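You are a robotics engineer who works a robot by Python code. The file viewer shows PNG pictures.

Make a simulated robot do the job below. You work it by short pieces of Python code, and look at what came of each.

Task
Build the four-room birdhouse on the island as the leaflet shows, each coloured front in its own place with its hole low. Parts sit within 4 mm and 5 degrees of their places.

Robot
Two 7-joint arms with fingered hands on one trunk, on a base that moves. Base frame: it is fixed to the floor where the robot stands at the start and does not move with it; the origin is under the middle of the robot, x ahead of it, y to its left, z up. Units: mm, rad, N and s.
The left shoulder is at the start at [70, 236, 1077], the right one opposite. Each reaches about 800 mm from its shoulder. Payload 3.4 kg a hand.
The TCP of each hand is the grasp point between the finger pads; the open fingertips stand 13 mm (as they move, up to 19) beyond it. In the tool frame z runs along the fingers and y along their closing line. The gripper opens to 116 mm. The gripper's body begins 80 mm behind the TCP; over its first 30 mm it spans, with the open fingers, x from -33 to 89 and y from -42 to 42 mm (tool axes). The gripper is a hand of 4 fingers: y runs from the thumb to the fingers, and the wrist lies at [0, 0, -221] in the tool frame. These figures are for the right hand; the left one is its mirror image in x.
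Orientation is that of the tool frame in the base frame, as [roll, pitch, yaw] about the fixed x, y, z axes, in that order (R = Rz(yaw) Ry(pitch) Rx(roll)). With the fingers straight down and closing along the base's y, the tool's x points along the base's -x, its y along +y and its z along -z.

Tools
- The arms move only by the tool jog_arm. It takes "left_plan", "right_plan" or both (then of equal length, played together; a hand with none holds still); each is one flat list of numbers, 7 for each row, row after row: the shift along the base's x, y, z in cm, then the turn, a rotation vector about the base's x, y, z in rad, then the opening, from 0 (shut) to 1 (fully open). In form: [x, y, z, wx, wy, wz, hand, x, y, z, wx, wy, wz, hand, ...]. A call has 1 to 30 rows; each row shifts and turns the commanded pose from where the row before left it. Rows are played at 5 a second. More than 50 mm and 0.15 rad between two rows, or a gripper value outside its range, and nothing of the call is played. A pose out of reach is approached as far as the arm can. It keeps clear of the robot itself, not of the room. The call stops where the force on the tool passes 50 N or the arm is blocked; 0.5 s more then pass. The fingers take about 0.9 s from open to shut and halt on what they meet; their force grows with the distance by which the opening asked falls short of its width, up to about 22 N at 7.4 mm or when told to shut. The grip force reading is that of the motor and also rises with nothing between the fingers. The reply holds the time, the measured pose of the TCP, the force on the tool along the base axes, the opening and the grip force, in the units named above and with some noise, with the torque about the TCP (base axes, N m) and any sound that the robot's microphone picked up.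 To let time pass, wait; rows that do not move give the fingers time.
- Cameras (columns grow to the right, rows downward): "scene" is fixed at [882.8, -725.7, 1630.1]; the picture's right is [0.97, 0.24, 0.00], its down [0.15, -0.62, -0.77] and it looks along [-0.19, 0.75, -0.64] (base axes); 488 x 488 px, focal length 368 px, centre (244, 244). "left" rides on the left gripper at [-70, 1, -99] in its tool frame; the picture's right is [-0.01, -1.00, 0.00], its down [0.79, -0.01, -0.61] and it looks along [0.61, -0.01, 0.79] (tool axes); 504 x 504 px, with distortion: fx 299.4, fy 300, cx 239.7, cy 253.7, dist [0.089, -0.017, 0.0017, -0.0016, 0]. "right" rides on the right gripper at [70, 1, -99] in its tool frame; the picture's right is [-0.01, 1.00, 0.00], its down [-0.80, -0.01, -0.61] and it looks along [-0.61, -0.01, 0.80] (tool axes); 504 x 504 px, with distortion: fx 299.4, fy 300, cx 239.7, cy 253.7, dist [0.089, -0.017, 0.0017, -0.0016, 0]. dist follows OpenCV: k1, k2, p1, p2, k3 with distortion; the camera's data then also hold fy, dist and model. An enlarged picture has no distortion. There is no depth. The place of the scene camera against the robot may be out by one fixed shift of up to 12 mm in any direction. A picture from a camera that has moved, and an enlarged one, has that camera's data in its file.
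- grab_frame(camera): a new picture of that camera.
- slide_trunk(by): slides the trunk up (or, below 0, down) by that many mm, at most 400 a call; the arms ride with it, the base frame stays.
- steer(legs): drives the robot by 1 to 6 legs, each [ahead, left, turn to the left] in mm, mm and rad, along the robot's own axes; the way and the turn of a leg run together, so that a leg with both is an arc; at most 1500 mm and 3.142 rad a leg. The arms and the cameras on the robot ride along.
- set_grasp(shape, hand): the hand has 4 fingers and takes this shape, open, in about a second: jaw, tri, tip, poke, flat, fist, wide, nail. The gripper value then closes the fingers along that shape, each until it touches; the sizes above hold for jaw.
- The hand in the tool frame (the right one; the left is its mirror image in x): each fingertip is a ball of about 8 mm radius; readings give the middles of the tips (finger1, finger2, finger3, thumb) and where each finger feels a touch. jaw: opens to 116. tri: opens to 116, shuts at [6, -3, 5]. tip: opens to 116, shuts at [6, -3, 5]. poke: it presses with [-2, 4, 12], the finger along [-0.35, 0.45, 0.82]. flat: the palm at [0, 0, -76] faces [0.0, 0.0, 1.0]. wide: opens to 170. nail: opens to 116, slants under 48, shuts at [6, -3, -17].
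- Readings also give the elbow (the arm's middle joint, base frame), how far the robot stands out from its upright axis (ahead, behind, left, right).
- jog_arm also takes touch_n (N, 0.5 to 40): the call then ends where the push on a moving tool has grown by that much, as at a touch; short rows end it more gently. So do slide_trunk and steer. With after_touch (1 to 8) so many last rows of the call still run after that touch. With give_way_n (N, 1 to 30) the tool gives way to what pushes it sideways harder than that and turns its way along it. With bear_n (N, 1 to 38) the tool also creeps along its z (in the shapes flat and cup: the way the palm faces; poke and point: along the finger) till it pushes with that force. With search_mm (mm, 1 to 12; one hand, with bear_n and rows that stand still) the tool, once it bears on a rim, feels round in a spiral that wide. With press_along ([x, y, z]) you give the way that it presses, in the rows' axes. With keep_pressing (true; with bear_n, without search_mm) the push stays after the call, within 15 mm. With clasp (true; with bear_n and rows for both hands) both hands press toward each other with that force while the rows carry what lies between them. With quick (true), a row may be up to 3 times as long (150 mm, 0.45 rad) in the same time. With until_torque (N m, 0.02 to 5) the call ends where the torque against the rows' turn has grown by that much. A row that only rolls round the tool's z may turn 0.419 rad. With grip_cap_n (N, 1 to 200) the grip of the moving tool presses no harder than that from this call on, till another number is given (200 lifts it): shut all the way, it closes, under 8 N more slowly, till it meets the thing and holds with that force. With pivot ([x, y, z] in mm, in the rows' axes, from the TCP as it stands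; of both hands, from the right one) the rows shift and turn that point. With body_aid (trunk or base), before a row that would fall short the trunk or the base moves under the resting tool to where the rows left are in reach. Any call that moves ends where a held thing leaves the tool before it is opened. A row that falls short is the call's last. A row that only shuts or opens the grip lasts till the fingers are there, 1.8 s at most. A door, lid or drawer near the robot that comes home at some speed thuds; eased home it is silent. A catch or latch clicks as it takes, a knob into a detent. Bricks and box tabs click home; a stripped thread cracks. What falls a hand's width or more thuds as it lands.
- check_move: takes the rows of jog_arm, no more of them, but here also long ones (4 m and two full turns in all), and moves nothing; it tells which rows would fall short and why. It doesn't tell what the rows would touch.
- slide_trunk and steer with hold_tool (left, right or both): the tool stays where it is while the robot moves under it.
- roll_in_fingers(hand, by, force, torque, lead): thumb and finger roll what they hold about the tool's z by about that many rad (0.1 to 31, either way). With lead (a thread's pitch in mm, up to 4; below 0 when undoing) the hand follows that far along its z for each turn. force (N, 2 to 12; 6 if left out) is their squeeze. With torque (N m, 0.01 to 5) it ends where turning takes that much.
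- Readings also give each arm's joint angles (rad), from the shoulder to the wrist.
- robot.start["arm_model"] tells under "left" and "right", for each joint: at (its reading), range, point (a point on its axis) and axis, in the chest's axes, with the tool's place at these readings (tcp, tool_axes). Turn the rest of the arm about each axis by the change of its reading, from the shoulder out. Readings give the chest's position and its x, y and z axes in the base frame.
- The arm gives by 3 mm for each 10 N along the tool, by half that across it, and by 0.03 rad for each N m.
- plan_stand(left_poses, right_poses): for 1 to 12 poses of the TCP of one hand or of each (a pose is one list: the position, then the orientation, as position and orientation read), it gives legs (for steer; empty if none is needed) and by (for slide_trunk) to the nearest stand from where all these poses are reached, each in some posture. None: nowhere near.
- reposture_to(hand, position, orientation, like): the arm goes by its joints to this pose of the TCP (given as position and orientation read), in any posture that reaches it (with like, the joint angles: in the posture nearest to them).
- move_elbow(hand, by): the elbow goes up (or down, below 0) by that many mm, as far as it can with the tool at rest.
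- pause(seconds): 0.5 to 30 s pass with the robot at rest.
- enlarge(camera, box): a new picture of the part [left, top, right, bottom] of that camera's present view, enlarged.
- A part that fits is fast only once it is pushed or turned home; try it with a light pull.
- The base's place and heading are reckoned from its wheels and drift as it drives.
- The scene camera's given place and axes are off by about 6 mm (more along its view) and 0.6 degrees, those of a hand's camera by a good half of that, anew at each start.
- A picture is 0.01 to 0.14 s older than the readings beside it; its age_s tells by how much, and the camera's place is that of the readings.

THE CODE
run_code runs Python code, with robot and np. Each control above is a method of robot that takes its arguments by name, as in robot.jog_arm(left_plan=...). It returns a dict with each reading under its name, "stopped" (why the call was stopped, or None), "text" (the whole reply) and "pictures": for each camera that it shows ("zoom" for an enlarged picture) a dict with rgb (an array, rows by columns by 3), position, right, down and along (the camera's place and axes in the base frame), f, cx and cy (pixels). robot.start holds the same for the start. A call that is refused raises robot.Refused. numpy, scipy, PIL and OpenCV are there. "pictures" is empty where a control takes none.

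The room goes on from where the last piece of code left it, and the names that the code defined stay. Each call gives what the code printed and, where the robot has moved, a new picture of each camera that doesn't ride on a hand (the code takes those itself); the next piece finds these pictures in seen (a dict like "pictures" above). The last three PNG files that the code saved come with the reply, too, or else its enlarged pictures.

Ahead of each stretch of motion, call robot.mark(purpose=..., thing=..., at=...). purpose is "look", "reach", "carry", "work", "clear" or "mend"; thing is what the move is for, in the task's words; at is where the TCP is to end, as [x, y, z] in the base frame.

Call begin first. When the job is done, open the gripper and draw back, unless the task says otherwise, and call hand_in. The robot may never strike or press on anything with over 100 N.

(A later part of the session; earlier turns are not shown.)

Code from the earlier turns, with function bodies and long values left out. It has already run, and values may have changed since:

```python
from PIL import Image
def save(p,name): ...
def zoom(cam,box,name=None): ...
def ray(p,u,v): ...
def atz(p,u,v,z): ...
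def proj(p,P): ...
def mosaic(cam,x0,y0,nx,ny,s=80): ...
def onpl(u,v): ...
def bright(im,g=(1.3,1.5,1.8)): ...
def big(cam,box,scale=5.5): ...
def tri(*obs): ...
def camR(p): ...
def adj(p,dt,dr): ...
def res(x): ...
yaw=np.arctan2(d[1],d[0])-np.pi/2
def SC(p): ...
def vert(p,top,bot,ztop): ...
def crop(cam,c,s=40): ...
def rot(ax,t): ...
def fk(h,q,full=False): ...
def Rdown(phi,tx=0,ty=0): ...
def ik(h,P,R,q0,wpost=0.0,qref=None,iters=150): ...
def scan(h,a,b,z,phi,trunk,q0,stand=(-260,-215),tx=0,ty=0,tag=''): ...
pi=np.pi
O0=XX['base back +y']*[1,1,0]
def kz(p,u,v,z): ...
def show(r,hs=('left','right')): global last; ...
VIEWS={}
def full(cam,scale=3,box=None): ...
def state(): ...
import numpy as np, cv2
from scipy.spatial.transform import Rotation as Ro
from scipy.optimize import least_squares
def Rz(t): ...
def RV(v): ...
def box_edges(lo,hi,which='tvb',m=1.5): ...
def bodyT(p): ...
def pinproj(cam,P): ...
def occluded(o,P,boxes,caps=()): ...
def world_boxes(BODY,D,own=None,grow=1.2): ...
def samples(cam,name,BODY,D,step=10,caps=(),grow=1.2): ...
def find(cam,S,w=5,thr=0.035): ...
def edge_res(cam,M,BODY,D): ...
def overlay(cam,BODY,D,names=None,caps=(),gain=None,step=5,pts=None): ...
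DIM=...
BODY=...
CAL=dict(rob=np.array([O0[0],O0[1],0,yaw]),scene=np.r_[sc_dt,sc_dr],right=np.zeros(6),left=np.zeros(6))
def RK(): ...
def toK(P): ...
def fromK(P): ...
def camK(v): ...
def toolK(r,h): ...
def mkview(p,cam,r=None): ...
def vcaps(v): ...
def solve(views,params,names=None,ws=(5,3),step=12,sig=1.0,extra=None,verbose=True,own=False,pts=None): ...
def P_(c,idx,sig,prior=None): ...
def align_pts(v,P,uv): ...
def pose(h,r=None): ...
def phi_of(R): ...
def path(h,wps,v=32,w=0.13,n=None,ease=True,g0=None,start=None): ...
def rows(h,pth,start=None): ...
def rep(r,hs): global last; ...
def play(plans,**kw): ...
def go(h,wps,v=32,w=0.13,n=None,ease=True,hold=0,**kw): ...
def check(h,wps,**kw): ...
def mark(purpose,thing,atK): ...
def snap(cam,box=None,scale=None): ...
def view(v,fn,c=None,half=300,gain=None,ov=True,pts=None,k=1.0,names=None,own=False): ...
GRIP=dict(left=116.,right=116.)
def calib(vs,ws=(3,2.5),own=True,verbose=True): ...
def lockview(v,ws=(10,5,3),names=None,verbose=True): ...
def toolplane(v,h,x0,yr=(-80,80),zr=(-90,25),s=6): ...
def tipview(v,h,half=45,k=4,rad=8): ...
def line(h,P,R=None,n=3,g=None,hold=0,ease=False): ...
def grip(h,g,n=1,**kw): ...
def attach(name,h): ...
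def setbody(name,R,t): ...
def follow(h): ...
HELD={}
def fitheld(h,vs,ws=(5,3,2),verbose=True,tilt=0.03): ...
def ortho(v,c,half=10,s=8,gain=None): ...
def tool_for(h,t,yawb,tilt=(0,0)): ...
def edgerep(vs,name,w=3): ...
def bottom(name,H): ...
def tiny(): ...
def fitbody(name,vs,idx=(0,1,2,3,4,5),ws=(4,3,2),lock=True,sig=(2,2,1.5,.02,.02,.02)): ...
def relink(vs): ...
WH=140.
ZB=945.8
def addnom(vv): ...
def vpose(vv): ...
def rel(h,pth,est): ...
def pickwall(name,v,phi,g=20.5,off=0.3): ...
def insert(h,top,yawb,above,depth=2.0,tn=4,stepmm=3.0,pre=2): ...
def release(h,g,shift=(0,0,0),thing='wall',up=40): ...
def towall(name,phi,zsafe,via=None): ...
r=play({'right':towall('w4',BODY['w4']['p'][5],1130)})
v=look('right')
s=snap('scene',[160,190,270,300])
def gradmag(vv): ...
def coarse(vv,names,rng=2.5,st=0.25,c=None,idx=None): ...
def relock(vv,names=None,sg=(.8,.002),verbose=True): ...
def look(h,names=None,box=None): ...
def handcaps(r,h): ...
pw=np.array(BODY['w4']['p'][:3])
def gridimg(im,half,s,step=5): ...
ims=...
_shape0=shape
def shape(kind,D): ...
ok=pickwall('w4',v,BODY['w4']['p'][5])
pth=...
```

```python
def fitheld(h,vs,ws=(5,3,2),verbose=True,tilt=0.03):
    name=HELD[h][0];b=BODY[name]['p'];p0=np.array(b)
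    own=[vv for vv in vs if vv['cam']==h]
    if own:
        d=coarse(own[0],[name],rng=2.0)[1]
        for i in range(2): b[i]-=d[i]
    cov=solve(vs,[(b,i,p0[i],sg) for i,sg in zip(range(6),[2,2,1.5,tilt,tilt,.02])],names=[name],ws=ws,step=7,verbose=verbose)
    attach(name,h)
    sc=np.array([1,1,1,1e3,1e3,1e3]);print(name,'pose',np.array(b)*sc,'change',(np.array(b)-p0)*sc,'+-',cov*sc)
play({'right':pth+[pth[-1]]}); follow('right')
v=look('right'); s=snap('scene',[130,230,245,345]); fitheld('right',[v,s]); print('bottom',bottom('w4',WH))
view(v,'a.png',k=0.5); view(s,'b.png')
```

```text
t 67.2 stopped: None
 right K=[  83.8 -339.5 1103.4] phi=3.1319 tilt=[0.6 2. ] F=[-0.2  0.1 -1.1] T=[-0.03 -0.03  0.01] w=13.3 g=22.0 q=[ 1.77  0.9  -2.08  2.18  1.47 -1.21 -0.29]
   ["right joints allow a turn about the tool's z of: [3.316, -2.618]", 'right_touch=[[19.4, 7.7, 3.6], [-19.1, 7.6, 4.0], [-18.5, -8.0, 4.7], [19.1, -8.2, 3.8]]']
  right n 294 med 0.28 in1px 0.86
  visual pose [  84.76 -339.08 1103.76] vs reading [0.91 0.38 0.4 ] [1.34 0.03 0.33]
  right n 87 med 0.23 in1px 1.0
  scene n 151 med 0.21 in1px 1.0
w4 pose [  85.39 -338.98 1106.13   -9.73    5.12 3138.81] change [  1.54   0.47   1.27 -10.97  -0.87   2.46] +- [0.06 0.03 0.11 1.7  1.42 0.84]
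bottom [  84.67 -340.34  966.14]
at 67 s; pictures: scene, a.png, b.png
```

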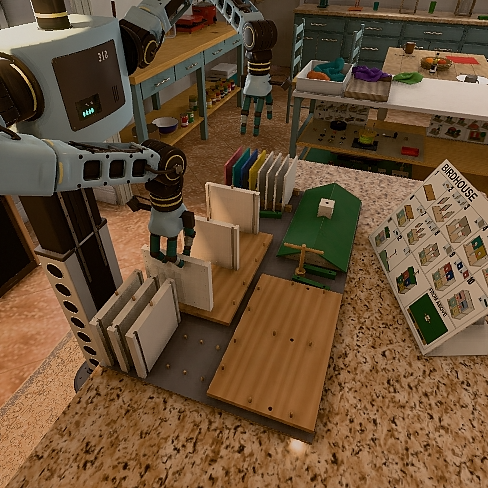

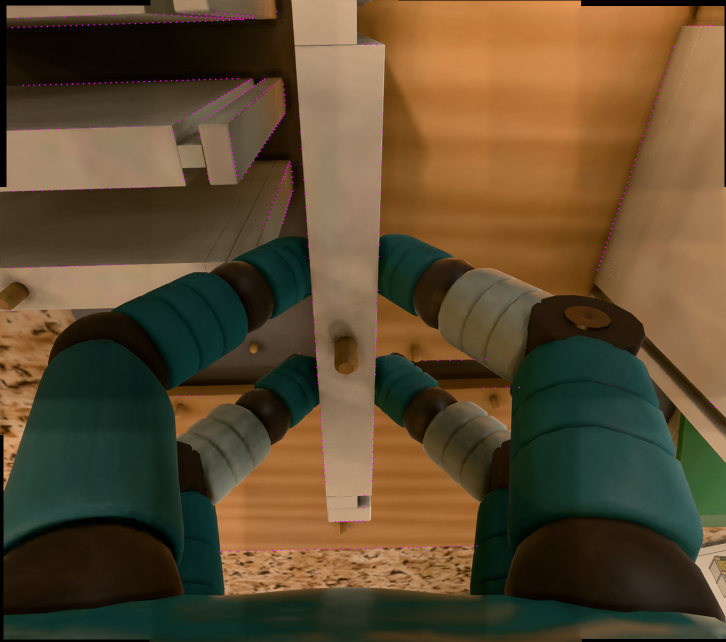

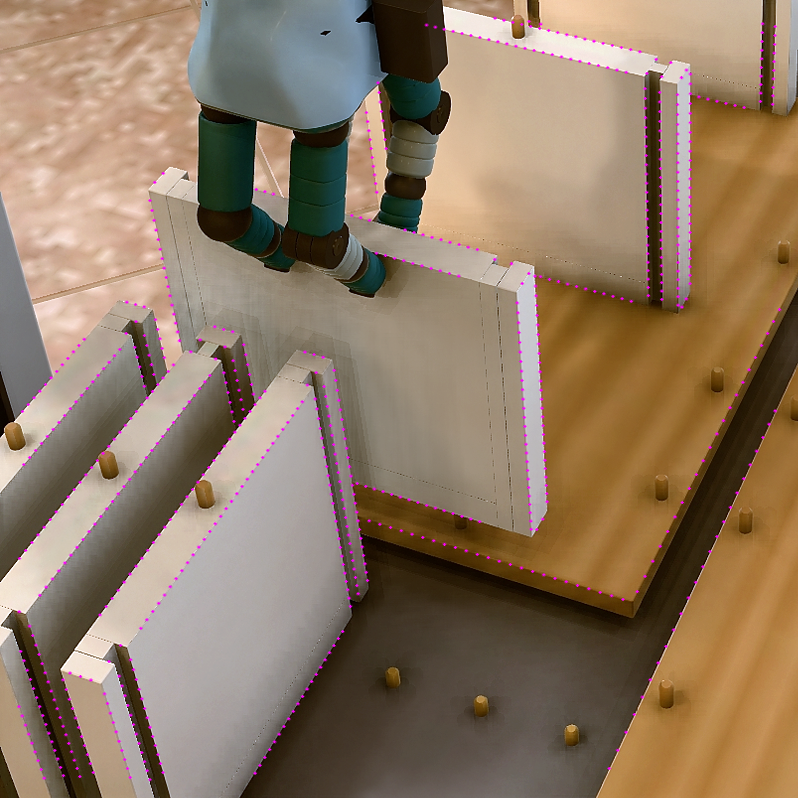

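```python
mark('work','side wall',[85,-338,ZB+WH-1.5])
r=insert('right',[85.3,-338.1,ZB+WH],pi,15.5)
v=look('right'); s=snap('scene',[130,230,245,345]); fitheld('right',[v,s]); print('bottom',bottom('w4',WH)); tiny()
```

```text
t 69.6 stopped: stopped in row 8 (right hand): the force on the tool changed by as much as was asked; the commanded pose now lies on the row's line, as far along as the tool got
 right K=[  84.9 -337.7 1083.8] phi=-3.1403 tilt=[13.6 -7. ] F=[-0.5 -0.5 -0.6] T=[ 0.01  0.02 -0.01] w=13.4 g=22.1 q=[ 1.73  0.88 -2.12  2.16  1.4  -1.14 -0.28]
   ["right joints allow a turn about the tool's z of: [3.316, -2.618]", 'right_touch=[[18.9, 7.9, 3.5], [-19.7, 7.7, 4.5], [-18.6, -7.8, 4.0], [19.1, -8.5, 4.1]]']
  height over seat 0.75
  right n 283 med 0.39 in1px 0.82
  visual pose [  84.39 -337.86 1083.47] vs reading [-0.48 -0.12 -0.29] [ 0.73  0.79 -3.46]
  right n 85 med 0.22 in1px 1.0
  scene n 140 med 0.22 in1px 1.0
w4 pose [   85.02  -337.86  1085.88     3.35    -0.62 -3136.72] change [-1.36 -0.58 -0.67  0.13  3.35 -3.37] +- [0.07 0.03 0.11 1.72 1.48 0.85]
bottom [  85.11 -337.39  945.88]
at 70 s; pictures: scene, none.png
```

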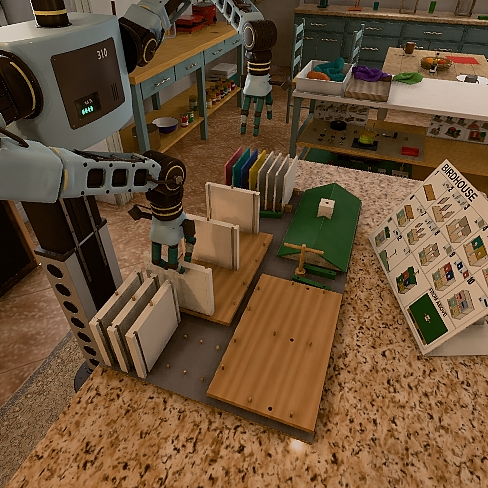

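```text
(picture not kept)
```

```python
release('right',28,(0.2,-0.7,0),'side wall')
p,R=pose('right'); WAITR=np.array([70,-480,1262.])
mark('clear','side wall',WAITR)
pth=path('right',[(p+[0,0,60],R,28,30),(WAITR,Rdown(-pi/2),116)],v=36,w=0.14)
pth=[(a,b,28 if i<4 else min(116,28+(i-3)*15)) for i,(a,b,_) in enumerate(pth)]
play({'right':pth})
def chest():
    Rc=np.array(last['chest axes']).T; R0,o=RK(); return R0.T@Rc,toK(last['chest position'])
def ikK(h,P,R,q0=None,wpost=0.3,qref=None):
    Rc,tc=chest();q,ep,er,el=ik(h,Rc.T@(np.array(P,float)-tc),Rc.T@R,q0 if q0 is not None else [1.2,.9,-1.5,1.8,1.3,-1.4,0],wpost,qref);return q,round(ep,1),round(er,3),Rc@el+tc
def fkK(h,q):
    Rc,tc=chest();P,R=fk(h,q);return Rc@P+tc,Rc@R
pb=np.array(BODY['b4']['p'][:3])
q1,*o=ikK('left',pb+[0,0,95],Rdown(pi/2+.01),qref=np.array([1.5,1.1,-1.7,1.6,1.6,-1.3,.4])); print(q1,o)
q0=np.array(last['left_joint angles'])
for s_ in np.linspace(0,1,7):
    P,R=fkK('left',q0+(q1-q0)*s_); print(P.round(),R[:,2])
print(chest()[1]); tiny()
```

```text
t 71.3 stopped: None
 right K=[  84.4 -337.8 1083.4] phi=-3.1403 tilt=[15.6 -7. ] F=[0.6 0.2 0.7] T=[-0.02 -0.01  0.  ] w=27.6 g=0.1 q=[ 1.73  0.88 -2.12  2.16  1.4  -1.14 -0.28]
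   ["right joints allow a turn about the tool's z of: [3.316, -2.618]", 'right_mean force=[0.4, 0.0, -0.19]']
t 74.8 stopped: None
 right K=[  70.2 -481.3 1261.1] phi=-1.5731 tilt=[ 3.  -4.6] F=[0.6 0.6 0.4] T=[ 0.   -0.01 -0.04] w=114.3 g=0.0 q=[ 2.05  1.47 -1.83  2.25  1.75 -1.71 -2.35]
   ["right joints allow a turn about the tool's z of: [5.236, -0.524]"]
[ 1.58  1.17 -1.69  1.58  1.58 -1.46  0.41] [np.float64(0.0), np.float64(0.0), array([ -93.09,  309.09, 1414.11])]
[  97.  148. 1220.] [ 0.  0. -1.]
[ 104.  222. 1228.] [ 0.07 -0.03 -1.  ]
[ 103.  261. 1210.] [ 0.11 -0.11 -0.99]
[ 111.  264. 1180.] [ 0.1  -0.18 -0.98]
[ 133.  244. 1154.] [ 0.06 -0.21 -0.97]
[ 162.  223. 1145.] [ 0.02 -0.16 -0.99]
[ 196.  219. 1160.] [-0.  0. -1.]
[-288.   -169.67 1415.46]
at 75 s; pictures: scene, none.png
```

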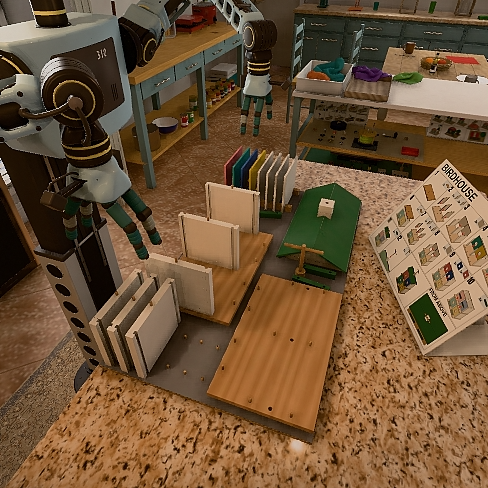

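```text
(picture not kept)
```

```python
def reposture(h,P,R,like):
    R0,o=RK();r=robot.reposture_to(hand=h,position=[float(x) for x in fromK(P)],orientation=[float(x) for x in Ro.from_matrix(R0@R).as_euler('xyz')],like=[float(x) for x in like]);rep(r,[h]);return r
mark('reach','back panel',pb)
reposture('left',pb+[0,0,95],Rdown(pi/2+.01),q1)
vl=look('left'); vr=look('right'); s=snap('scene',[130,160,290,345])
VIEWS['l3']=vl; VIEWS['r5']=vr
for n in ('w4','w5','w6'): fitbody(n,[s,vr],lock=False,sig=(1,1,.5,.005,.005,.01))
view(vl,'a.png',k=0.6); view(vr,'b.png',k=0.7)
```

```text
t 78.8 stopped: None
 left K=[ 197.4  219.  1158.4] phi=1.5809 tilt=[-2.   3.6] F=[-1.  -0.6 -0.6] T=[ 0.05  0.04 -0.01] w=116.0 g=0.0 q=[ 1.52  1.18 -1.6   1.59  1.55 -1.5   0.41]
  left n 595 med 0.26 in1px 0.83
  visual pose [ 198.24  219.   1159.22] vs reading [0.85 0.05 0.87] [1.3  1.81 1.21]
  right n 791 med 0.29 in1px 0.89
  visual pose [  70.26 -480.7  1261.06] vs reading [-0.    0.21 -0.2 ] [ 1.88  1.51 -1.19]
  scene n 181 med 0.23 in1px 0.99
  right n 137 med 0.15 in1px 0.99
w4 [   85.22  -337.98  1085.95     3.       0.34 -3135.79] +- [0.14 0.2  0.23 1.45 1.86 2.01]
  scene n 324 med 0.18 in1px 0.99
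  right n 252 med 0.29 in1px 0.99
w5 [  85.54 -174.93 1086.05    4.83    1.71 3143.72] +- [0.11 0.21 0.17 1.66 1.29 1.78]
  scene n 270 med 0.11 in1px 1.0
  right n 174 med 0.29 in1px 1.0
w6 [  84.7   -11.72 1086.15    2.58    1.08    5.82] +- [0.13 0.32 0.21 3.21 1.77 2.7 ]
at 79 s; pictures: scene, a.png, b.png
```

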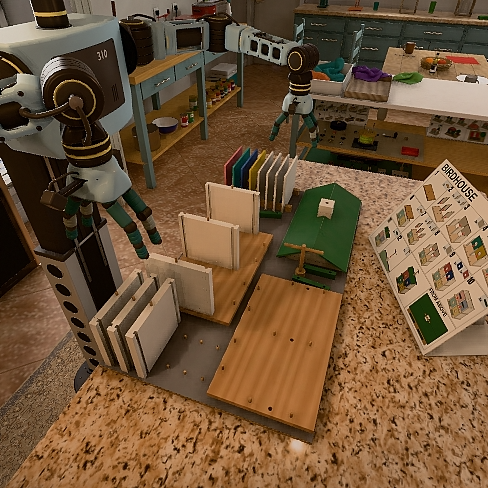

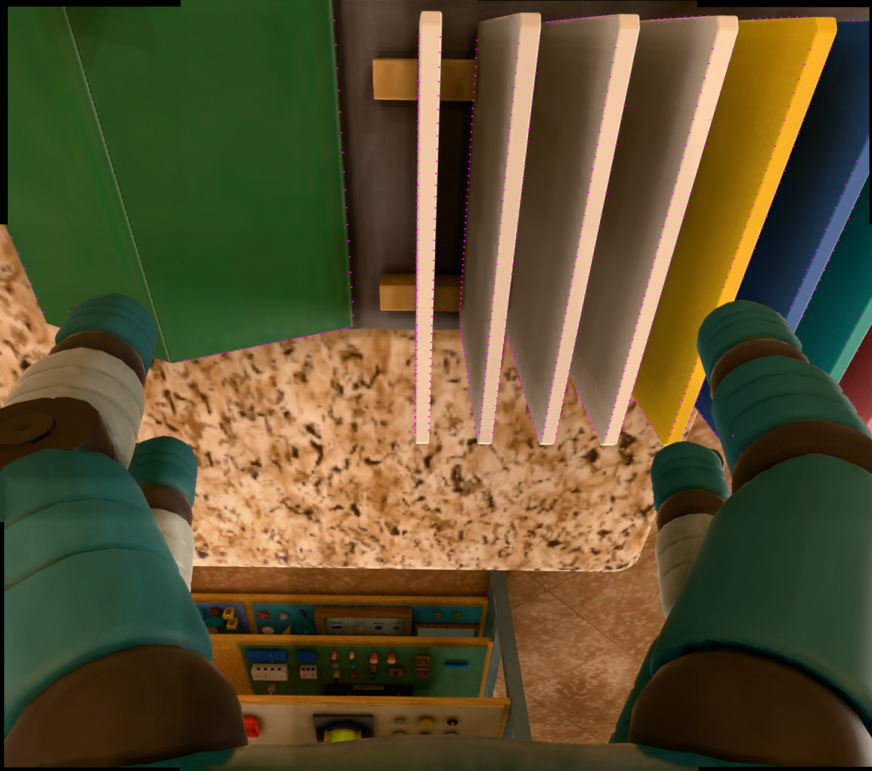

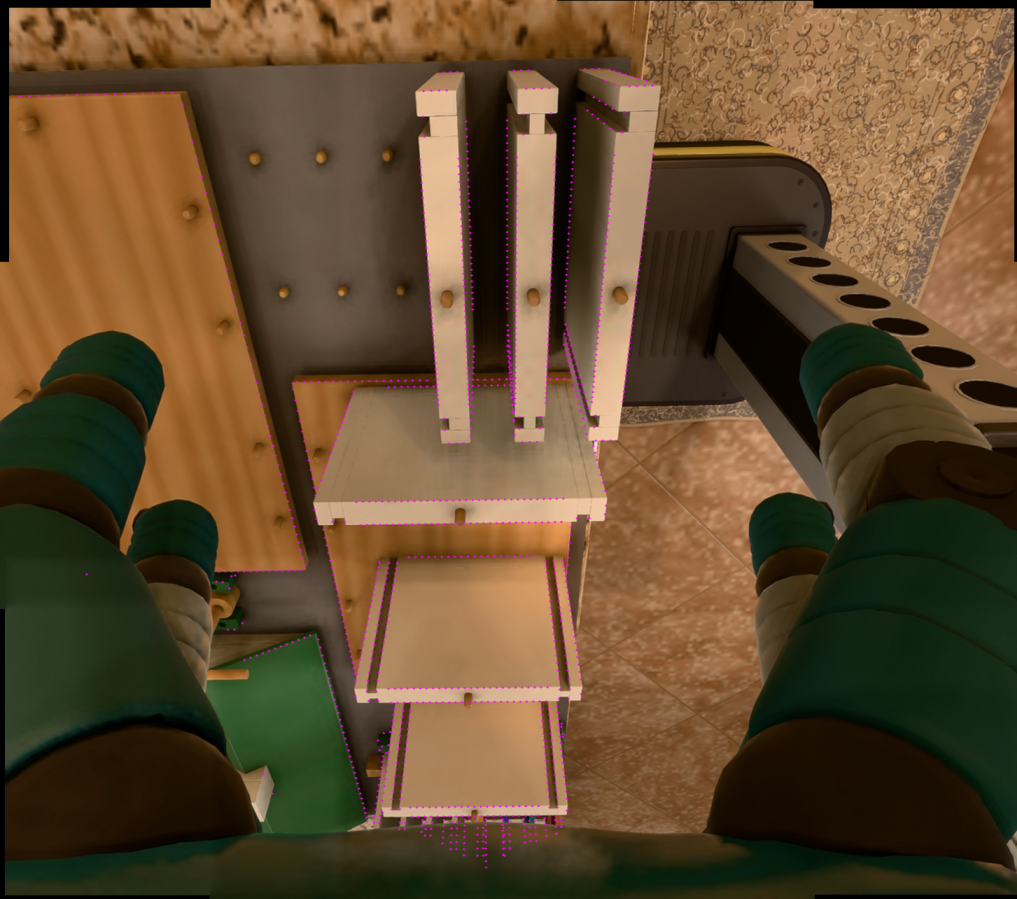

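```python
for k in ('l3','r5'):
    for n in ('w4','w5','w6'): VIEWS[k]['body'][n]['p']=list(BODY[n]['p'])
calib([VIEWS[k] for k in('r1','l1','r2','r3','r4','l2','l3','r5')],verbose=False)
for n in ('red','teal','blue','yellow','b1','b2','b3','b4'): pass
est=vpose(VIEWS['l3']); Rb=Rdown(BODY['b4']['p'][5])
pth=rel('left',path('left',[(pb+[0,0,20],Rb,8.5)],n=7,start=est),est)
pth=[(a,b,g) for (a,b,_),g in zip(pth,[85,55,30,16,8.5,8.5,8.5])]; pth+=[pth[-1]]*2
r=play({'left':pth}); print(r['left_fingertips'])
vl=look('left'); view(vl,'a.png',k=0.55)
```

```text
rob [547.07 151.14   3.64] -0.1056 +- [0.25 0.19 1.64]
L [-0.61  2.63 -1.49  7.21 -4.03 -4.92] R [-0.31  3.75  0.15 -0.23  7.04  2.69]
t 81.6 stopped: None
 left K=[ 195.9  219.5 1084.5] phi=1.5796 tilt=[ 3.  -1.6] F=[-0.4  0.2  0.6] T=[ 0.02  0.02 -0.03] w=8.8 g=0.0 q=[ 1.38  1.14 -1.65  1.53  1.49 -1.31  0.41]
   ["left joints allow a turn about the tool's z of: [3.316, -2.618]", 'left_mean force=[0.15, -0.01, -0.15]']
[[-20.1, 13.2, 5.4], [18.6, 13.9, 4.6], [18.4, -13.5, 4.9], [-18.6, -14.1, 4.7]]
  left n 251 med 0.45 in1px 0.75
  visual pose [ 196.54  219.05 1085.3 ] vs reading [ 0.65 -0.48  0.84] [-3.95  0.71  0.32]
at 82 s; pictures: scene, a.png
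```

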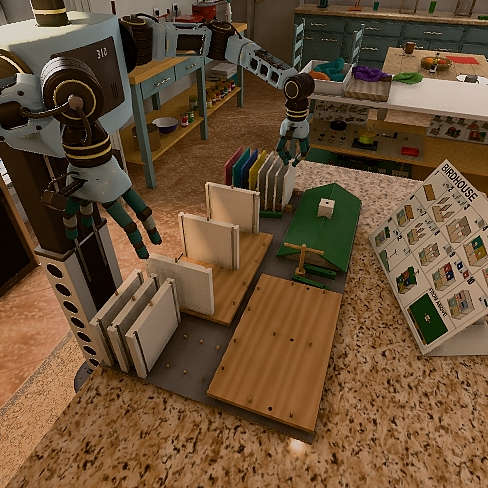

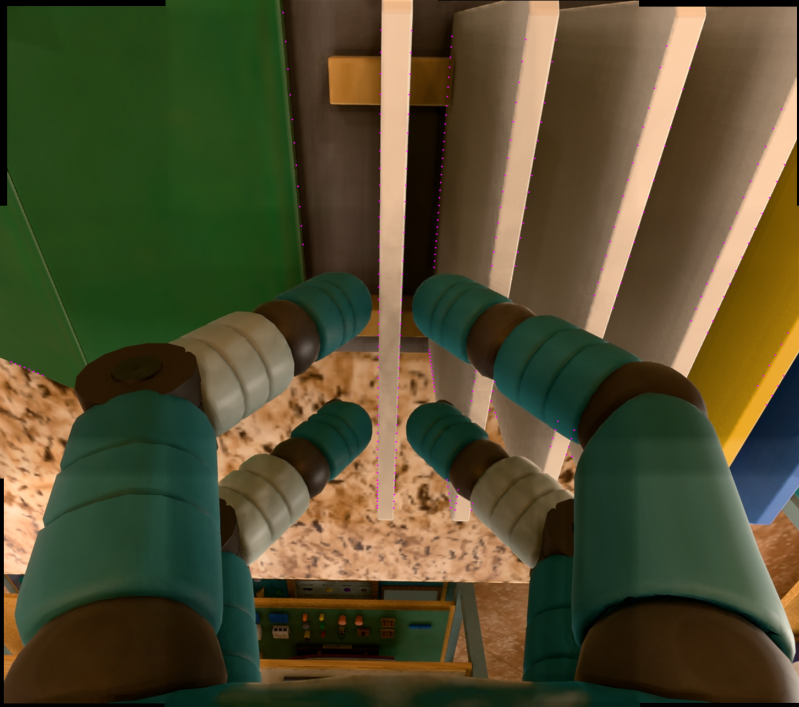

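```python
VIEWS['l4']=vl
s=snap('scene',[215,100,320,225]); VIEWS['s3']=s
PN=['red','teal','blue','yellow','b1','b2','b3','b4']
vs=[VIEWS[k] for k in('s1','s3','l1','l2','l3','l4')]; relink(vs)
prm=[]
for vv in vs[2:]: prm+=P_(vv['n'],range(6),[1,1,1,.003,.003,.003])
prm+=P_(DIM,['nL','nT','nH','rL','rW','rH','cT'],2)
for k in PN: prm+=P_(BODY[k]['p'],[0,1,2,4,5],[2,2,1.5,.02,.02])
prm+=P_(BODY['roof']['p'],[0,1,2,5],[2,2,1.5,.02])
solve(vs,prm,ws=(4,2.5),step=16,own=True,names=PN+['roof','base','c1','c2'])
print({k:round(float(x),2) for k,x in DIM.items()})
for k in PN+['roof']: print(k,np.array(BODY[k]['p'][:3]),np.array(BODY[k]['p'][3:])*1000)
print(vpose(vl)[0],pose('left')[0])
Image.fromarray(np.vstack([tipview(s,'left',30,4),tipview(vl,'left',120,1),tipview(VIEWS['l3'],'left',120,1),tipview(VIEWS['r5'],'right',120,1)])).save('a.png')
```

```text
scene n 560 med 0.15 in1px 0.99
  scene n 335 med 0.18 in1px 0.98
  left n 671 med 0.23 in1px 0.94
  left n 670 med 0.24 in1px 0.9
  left n 563 med 0.24 in1px 0.87
  left n 242 med 0.21 in1px 0.98
{'pL': 350.0, 'pW': 209.87, 'pT': 12.0, 'wL': 159.8, 'wT': 16.04, 'wH': 140.0, 'nL': 155.61, 'nT': 6.07, 'nH': 136.56, 'cL': 99.76, 'cW': 14.5, 'cH': 17.23, 'rL': 375.78, 'rW': 196.22, 'rH': 51.07, 'ch': 40.14, 'cT': 32.23}
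red [  -3.8   219.83 1063.8 ] [   0.     -1.52 1581.6 ]
teal [  24.81  220.26 1064.14] [   0.     -0.04 1580.65]
blue [  53.29  220.34 1064.07] [   0.     -0.76 1580.66]
yellow [  81.8   220.33 1064.06] [   0.     -2.34 1580.11]
b1 [ 110.48  220.62 1064.21] [   0.     -1.41 1579.82]
b2 [ 138.95  220.84 1064.06] [   0.     -1.18 1579.4 ]
b3 [ 167.54  220.54 1064.29] [   0.     -1.53 1579.83]
b4 [ 196.17  220.02 1065.26] [   0.     -1.27 1580.5 ]
roof [338.47 112.59 989.  ] [   0.      0.   1579.95]
[ 196.33  219.04 1084.99] [ 195.89  219.52 1084.46]
at 82 s; pictures: a.png
```

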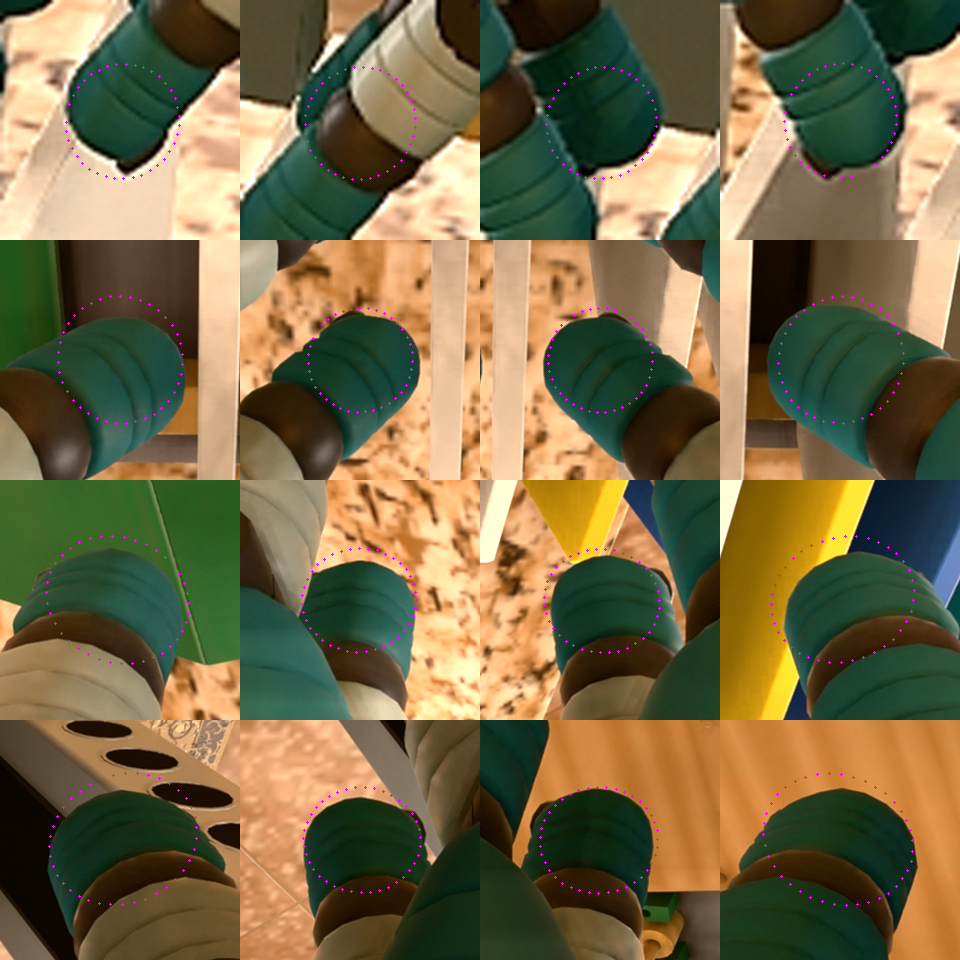

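```python
import inspect
def calib(vs,ws=(3,2.5),own=True,verbose=False):
    prm=[(CAL['rob'],i,p0,s_) for i,p0,s_ in zip(range(4),[O0[0],O0[1],ZROB,yaw],[8,8,.05,.02])]
    for h in('left','right'):
        if any(v['cam']==h for v in vs): prm+=P_(CAL[h],range(6),[2.5,2.5,2.5,.005,.005,.005],0)
    for v in vs: prm+=P_(v['n'],range(6),[.4,.4,.4,.0012,.0012,.0012],0)
    tg=[camK(v) for v in vs]
    def f(x):
        for (c,i,_,_),xi in zip(prm,x): c[i]=xi
        r=[]
        for v,c0 in zip(vs,tg):
            c=camK(v);r+=list((c['t']-c0['t'])/0.05)+list(Ro.from_matrix(c['R']@c0['R'].T).as_rotvec()/0.0001)
        return np.r_[r,[(xi-p0)/s for (c,i,p0,s),xi in zip(prm,x)]]
    s=least_squares(f,[c[i] for c,i,_,_ in prm],x_scale=[s for _,_,_,s in prm]);f(s.x)
    sc=np.array([1,1,1,1e3,1e3,1e3])
    print('rob',CAL['rob'][:3],round(CAL['rob'][3],4));print('L',CAL['left']*sc,'R',CAL['right']*sc)
    if verbose:
        for v in vs: print('  n',v['cam'],v['n']*sc)
ZROB=2.0
calib([VIEWS[k] for k in('r1','l1','r2','r3','r4','l2','l3','r5','l4')],verbose=True)
def pickpanel(name,v,g=8.5,off=0.0,d=1.0,ztop=None):
    pw=np.array(BODY[name]['p'][:3]);Rw=Rdown(BODY[name]['p'][5]);est=vpose(v)
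    if ztop: pw[2]=ztop
    z0=est[0][2]-pw[2];tg=pw+[off,0,0];print('correction',tg[:2]-est[0][:2])
    r=play({'left':rel('left',[(tg+[0,0,dz],Rw,g) for dz in (z0-2.5,z0-6,11,7,3.5,d)],est)},touch_n=3)
    if r['stopped']: return False
    p,R=pose('left');r=play({'left':[(p+[0,0,-1.5],R,0)]*3});print('  tips',r['left_fingertips'])
    attach(name,'left');n_,Rr,tr=HELD['left'];HELD['left']=(n_,Rr,np.array([0,0,d-1.5]));return True
ok=pickpanel('b4',vl,off=0.3,ztop=1064.6)
vl=look('left'); view(vl,'a.png',k=0.55)
```

```text
rob [547.42 151.29   2.  ] -0.1065
L [-0.62  1.23 -0.43  7.97 -5.04 -4.1 ] R [-0.19  2.77  1.46 -0.27  6.45  3.4 ]
  n right [ 0.28  0.26 -0.52 -0.47  0.86 -0.03]
  n left [-0.53 -0.35  0.31  0.39  1.39  0.97]
  n right [ 0.03 -0.19  0.58 -0.03  0.16 -0.99]
  n right [-0.36 -0.03  0.28  0.94 -0.39  0.13]
  n right [-0.08  0.3  -0.46 -0.17  1.08  0.07]
  n left [ 0.8   0.51 -0.01 -0.24 -2.23 -2.21]
  n left [-0.72  0.27 -0.05 -2.09  0.91  0.27]
  n right [ 0.12 -0.27  0.16 -0.28 -1.34  1.03]
  n left [ 0.44 -0.41 -0.25  2.4  -0.36  0.73]
correction [0.27 0.42]
t 83.3 stopped: None
 left K=[ 195.6  221.5 1067.3] phi=1.5805 tilt=[ 3.  -1.6] F=[-1.2 -0.5 -0.6] T=[ 0.   -0.04 -0.04] w=8.8 g=0.0 q=[ 1.34  1.12 -1.66  1.5   1.48 -1.27  0.4 ]
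   ["left joints allow a turn about the tool's z of: [3.316, -2.618]"]
t 84.3 stopped: None
 left K=[ 196.   220.9 1064.4] phi=1.5805 tilt=[ 3.  -1.6] F=[ 0.9 -0.5 -0.6] T=[ 0.   -0.03  0.  ] w=3.0 g=21.5 q=[ 1.33  1.12 -1.66  1.5   1.48 -1.26  0.4 ]
   ["left joints allow a turn about the tool's z of: [3.316, -2.618]", 'left_mean force=[-0.03, 0.13, 0.56]', 'left_touch=[[-18.7, 2.6, 4.7], [19.7, 2.8, 3.6], [19.0, -2.9, 4.0], [-19.0, -3.4, 3.4]]']
  tips [[-19.1, 7.5, 4.2], [19.0, 7.7, 5.0], [19.1, -7.7, 4.4], [-18.8, -7.0, 3.9]]
  left n 146 med 0.31 in1px 0.89
  visual pose [ 196.56  220.13 1064.75] vs reading [ 0.55 -0.76  0.35] [-0.16  0.05  0.22]
at 84 s; pictures: scene, a.png
```

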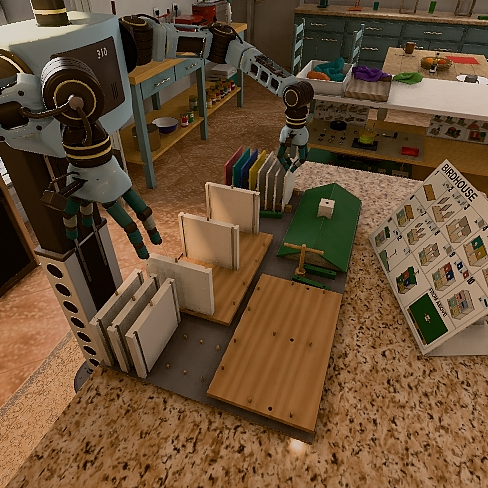

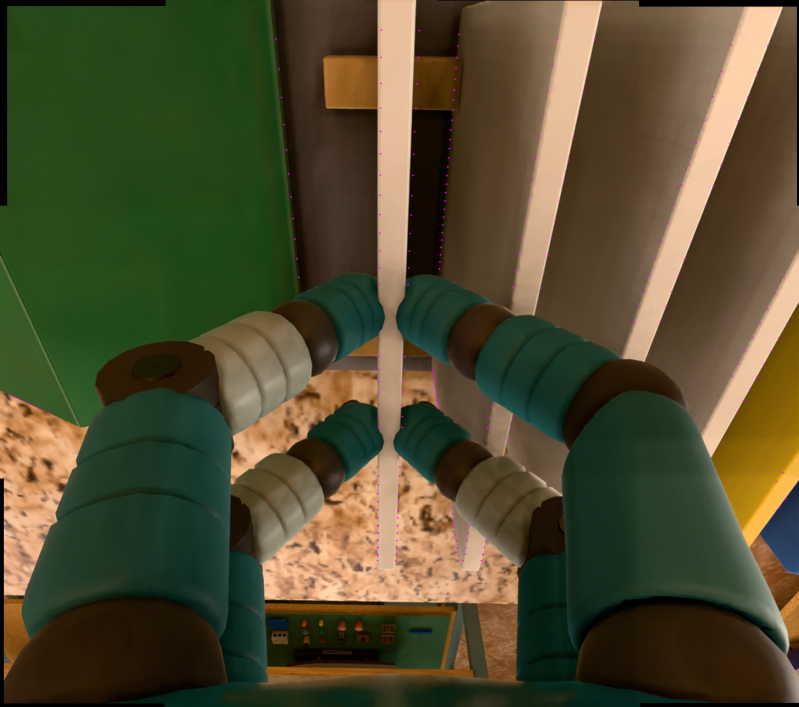

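```python
NH=137.0; DIM['nH']=137.0
def groove(name,front,toward):
    """top of the groove's floor; front: +1 front, -1 back; toward: +1 if the groove opens to +b"""
    R,t=bodyT(BODY[name]['p']);sx=np.sign(R[0,0])*front;sy=np.sign(R[1,1])*toward
    return t+R@[68*sx,3*sy,0]
def slot(wa,wb,front):
    g1,g2=groove(wa,front,1),groove(wb,front,-1);d=g2-g1
    return (g1+g2)/2,np.arctan2(d[1],d[0]),np.linalg.norm(d[:2]),g1,g2
def corners(name):
    R,t=bodyT(BODY[name]['p']);c=[t+R@[sx*DIM['nL']/2,0,-DIM['nH']] for sx in(-1,1)];return sorted(c,key=lambda x:x[1])
def panelerr(name,wa,wb,front):
    c,yw,L,g1,g2=slot(wa,wb,front);c1,c2=corners(name)
    print('  corner minus groove: -b end',c1-g1,' +b end',c2-g2,' span',round(L,2));return c1-g1,c2-g2
c,yw,L,g1,g2=slot('w4','w5',-1); print(c,yw,L)
P,Rt=tool_for('left',c+[0,0,NH+7],yw); p,R=pose('left')
wps=[(p+[0,0,30],R,None,0),(p+[0,0,185],R,None,45),([P[0]+10,P[1]+30,P[2]+24],Rt,None,25),(P,Rt)]
check('left',wps+[(P-[0,0,147],Rt)])
mark('carry','back panel',P-[0,0,147])
go('left',wps,v=32,hold=1); follow('left')
vl=look('left'); vr=look('right'); s=snap('scene',[125,140,250,290])
fitheld('left',[vl,vr,s]); panelerr('b4','w4','w5',-1)
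view(vl,'a.png',k=0.5); view(vr,'b.png',c=c+[0,0,30],half=(200,260),k=1.5); view(s,'c.png')
```

```text
[  17.38 -256.72 1086.07] 1.5686144081799052 157.2925261237861
7 every row is in reach
left fingertips at the last pose, as now bent (base frame): [[543.0, -126.0, 1081.0], [547.0, -88.0, 1081.0], [531.0, -87.0, 1081.0], [528.0, -125.0, 1081.0]]
t 90.4 stopped: None
 left K=[  16.4 -257.1 1230.8] phi=1.5655 tilt=[ 2.  -2.6] F=[-0.1 -0.3 -1. ] T=[ 0.   -0.02  0.01] w=2.9 g=22.4 q=[ 1.69  0.02 -1.54  1.81  1.69 -1.57  1.78]
   ["left joints allow a turn about the tool's z of: [4.712, -1.222]", 'left_touch=[[-19.3, 3.1, 3.9], [19.1, 3.5, 3.9], [18.7, -2.7, 4.3], [-19.0, -3.5, 3.8]]']
  left n 518 med 0.43 in1px 0.93
  visual pose [  16.92 -258.15 1229.96] vs reading [ 0.53 -1.04 -0.84] [5.2  1.5  0.73]
  right n 772 med 0.22 in1px 0.94
  visual pose [  70.09 -481.91 1261.52] vs reading [-0.18 -1.07 -0.58] [ 0.94  0.56 -0.31]
  left n 54 med 0.43 in1px 0.87
  right n 154 med 0.2 in1px 0.97
  scene n 93 med 0.2 in1px 0.96
b4 pose [  17.   -256.82 1229.49   -0.34   16.14 1569.64] change [ 0.61  0.28 -1.81  0.68 18.41  4.14] +- [0.04 0.38 0.21 3.47 0.87 0.64]
  corner minus groove: -b end [-2.51  0.7   6.55]  +b end [-2.68 -0.98  6.33]  span 157.29
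b.png offset 626 671 k 1.5
at 90 s; pictures: scene, a.png, b.png, c.png
```

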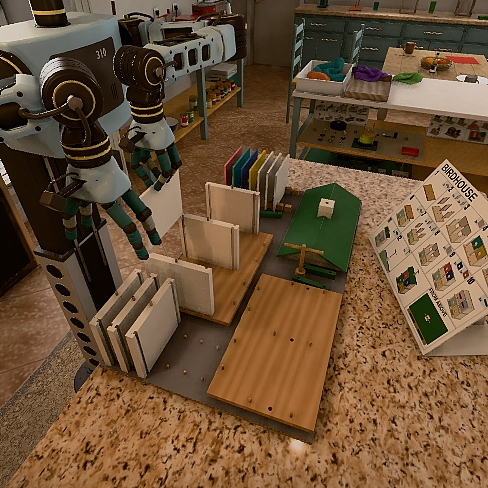

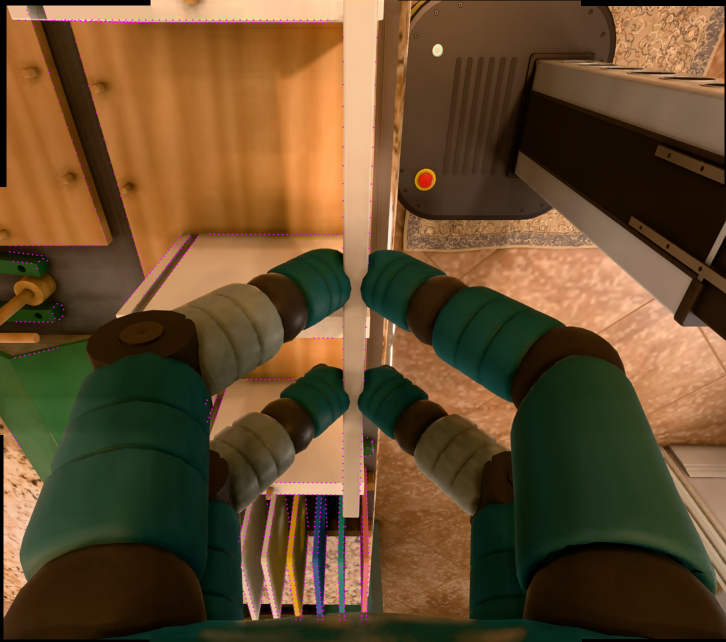

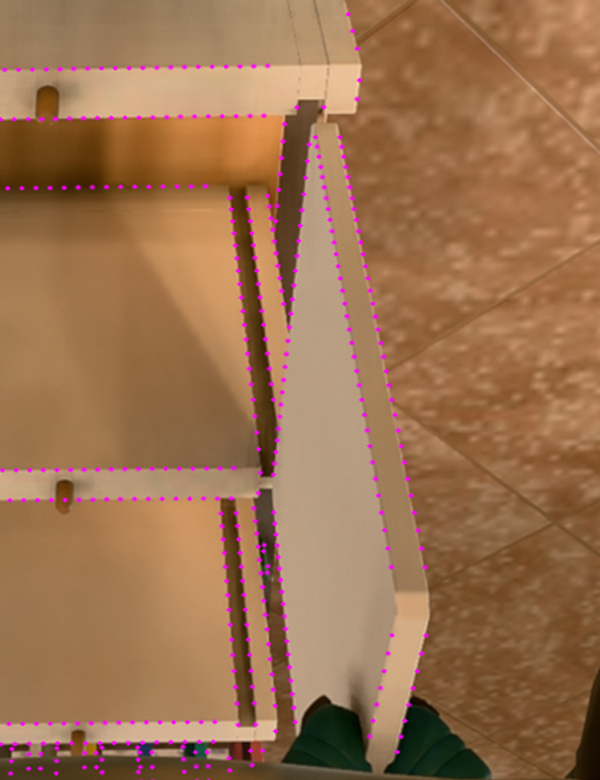

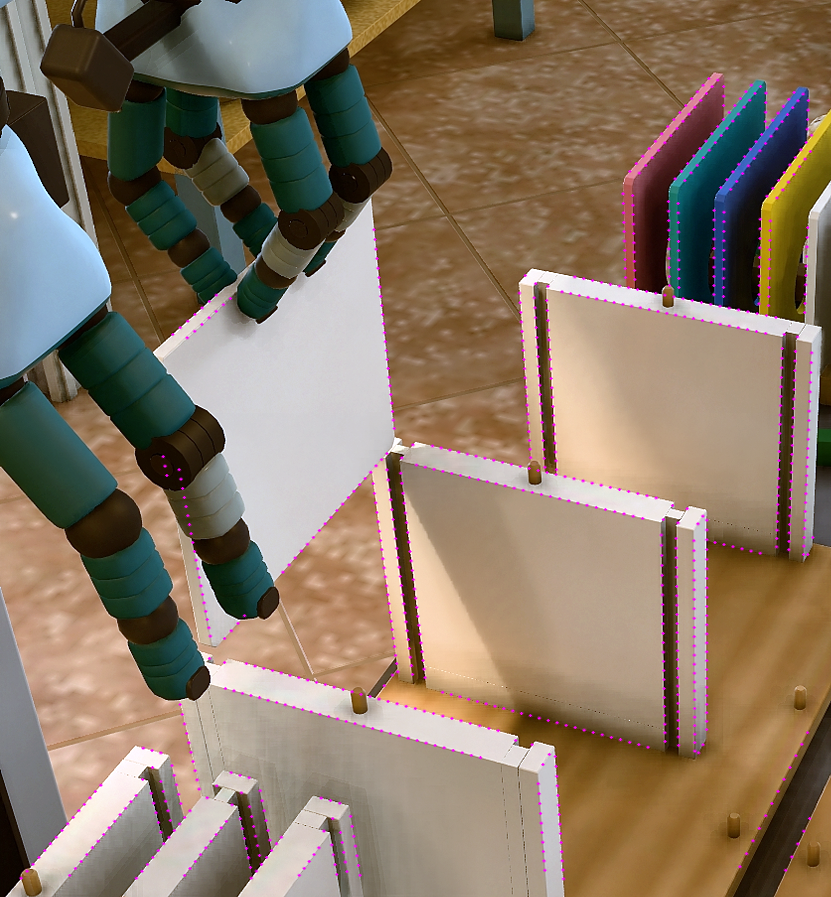

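```python
SBOX=[125,140,250,290]
def measure_panel(name,wa,wb,front,box=None,pic=True):
    vl=snap('left');addnom(vl);relock(vl,verbose=False);vr=snap('right');addnom(vr);relock(vr,verbose=False);s=snap('scene',box or SBOX)
    fitheld('left',[vl,vr,s]);e=panelerr(name,wa,wb,front);c,yw,L,g1,g2=slot(wa,wb,front)
    if pic:
        ims=[]
        for vv in (vr,s):
            for g in (g1,g2):
                im=view(vv,None,c=g,half=50,k=3,ov=False);ims.append(cv2.resize(im,(300,300)))
        Image.fromarray(np.hstack(ims)).save('a.png')
    return vl,vr,s,e
_view=view
def view(v,fn,c=None,half=300,gain=None,ov=True,pts=None,k=1.0,names=None,own=False):
    cam=camK(v);gain=gain if gain is not None else ((1.25,1.45,1.75) if v['cam']=='scene' else None)
    im=overlay(cam,(v['body'] if own else BODY) if ov else {},DIM,names=names,caps=vcaps(v),gain=gain,pts=pts,step=9)
    if c is not None:
        u,vv=pinproj(cam,np.array([c],float))[0][0].astype(int) if len(c)==3 else c
        hx,hy=half if hasattr(half,'__len__') else (half,half)
        u=int(np.clip(u,hx,im.shape[1]-hx));vv=int(np.clip(vv,hy,im.shape[0]-hy))
        x0,y0=max(u-hx,0),max(vv-hy,0);im=im[y0:vv+hy,x0:u+hx]
        if fn: print(fn,'offset',x0,y0,'k',k)
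    if k!=1: im=cv2.resize(im,None,fx=k,fy=k,interpolation=cv2.INTER_AREA if k<1 else cv2.INTER_CUBIC)
    if fn: Image.fromarray(im).save(fn)
    return im
def align_panel(wa,wb,front,above,n=3):
    c,yw,L,g1,g2=slot(wa,wb,front);P,Rt=tool_for('left',c+[0,0,NH+above],yw)
    r=play({'left':line('left',P,Rt,n=n,hold=1)});follow('left')
align_panel('w4','w5',-1,2.5)
vl,vr,s,e=measure_panel('b4','w4','w5',-1)
```

```text
t 91.4 stopped: None
 left K=[  17.8 -257.  1228. ] phi=1.5695 tilt=[ -0.  -14.6] F=[-0.3  0.1  0.9] T=[ 0.03 -0.03  0.  ] w=2.9 g=22.2 q=[ 1.71  0.03 -1.56  1.82  1.7  -1.55  1.78]
   ["left joints allow a turn about the tool's z of: [4.712, -1.222]", 'left_touch=[[-19.2, 3.1, 4.1], [19.0, 4.1, 4.4], [18.8, -3.5, 4.0], [-19.0, -3.1, 4.2]]']
  left n 61 med 0.33 in1px 0.93
  right n 152 med 0.21 in1px 0.99
  scene n 97 med 0.17 in1px 0.96
b4 pose [  17.88 -255.85 1226.06   -4.15    3.94 1569.64] change [-0.52  0.82 -0.63 -1.72 -0.19 -3.97] +- [0.04 0.36 0.2  3.28 0.87 0.61]
  corner minus groove: -b end [0.04 1.14 3.41]  +b end [-0.12 -0.54  2.59]  span 157.29
at 91 s; pictures: scene, a.png
```

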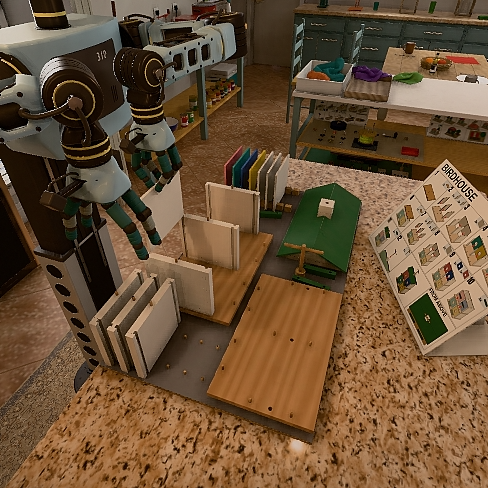

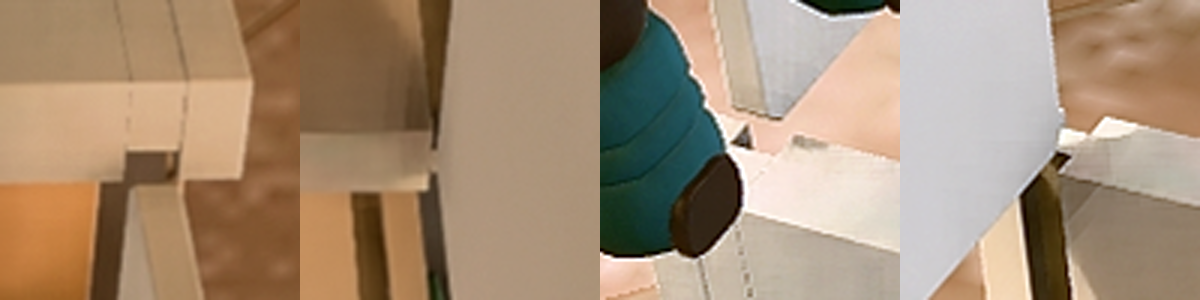

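```python
def slide_panel(name,wa,wb,front,zfloor,tn=3):
    c,yw,L,g1,g2=slot(wa,wb,front);p,R=pose('left')
    Pe,Re=tool_for('left',[c[0],c[1],zfloor+NH],yw);D=p[2]-Pe[2]
    mark('work','back panel' if front<0 else name+' front',Pe)
    ds=[1.5,3.5,6,9,13]+list(np.linspace(13,D+2.0,26)[1:])
    pth=[]
    for d in ds:
        f=np.clip((d-12)/(D-30),0,1);P=p+(Pe-p)*f;P[2]=p[2]-d
        pth.append((P,RV(Ro.from_matrix(Re@R.T).as_rotvec()*f)@R,0))
    r=play({'left':pth},touch_n=tn);follow('left');h=pose('left')[0][2]-Pe[2];print('  height over seat',round(h,2));return h
h=slide_panel('b4','w4','w5',-1,ZB)
vr=look('right'); view(vr,'a.png',c=[17,-256,1080],half=(200,260),k=1.5)
```

```text
t 98.4 stopped: stopped in row 30 (left hand): the force on the tool changed by as much as was asked; the commanded pose now lies on the row's line, as far along as the tool got
 left K=[  16.1 -257.3 1083.2] phi=1.5665 tilt=[  4.9 -19.6] F=[-0.3 -0.7  0.6] T=[-0.01  0.02  0.  ] w=2.9 g=22.5 q=[ 1.49 -0.02 -1.84  1.76  1.42 -1.33  1.8 ]
   ["left joints allow a turn about the tool's z of: [4.712, -1.222]", 'left_touch=[[-19.4, 3.4, 3.8], [19.1, 2.7, 3.3], [19.0, -3.7, 3.9], [-19.3, -3.1, 4.0]]']
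  height over seat -1.53
  right n 687 med 0.24 in1px 0.93
  visual pose [  70.65 -482.27 1261.33] vs reading [-0.06 -1.07 -0.47] [ 1.15 -1.16 -0.12]
a.png offset 618 610 k 1.5
at 98 s; pictures: scene, a.png
```

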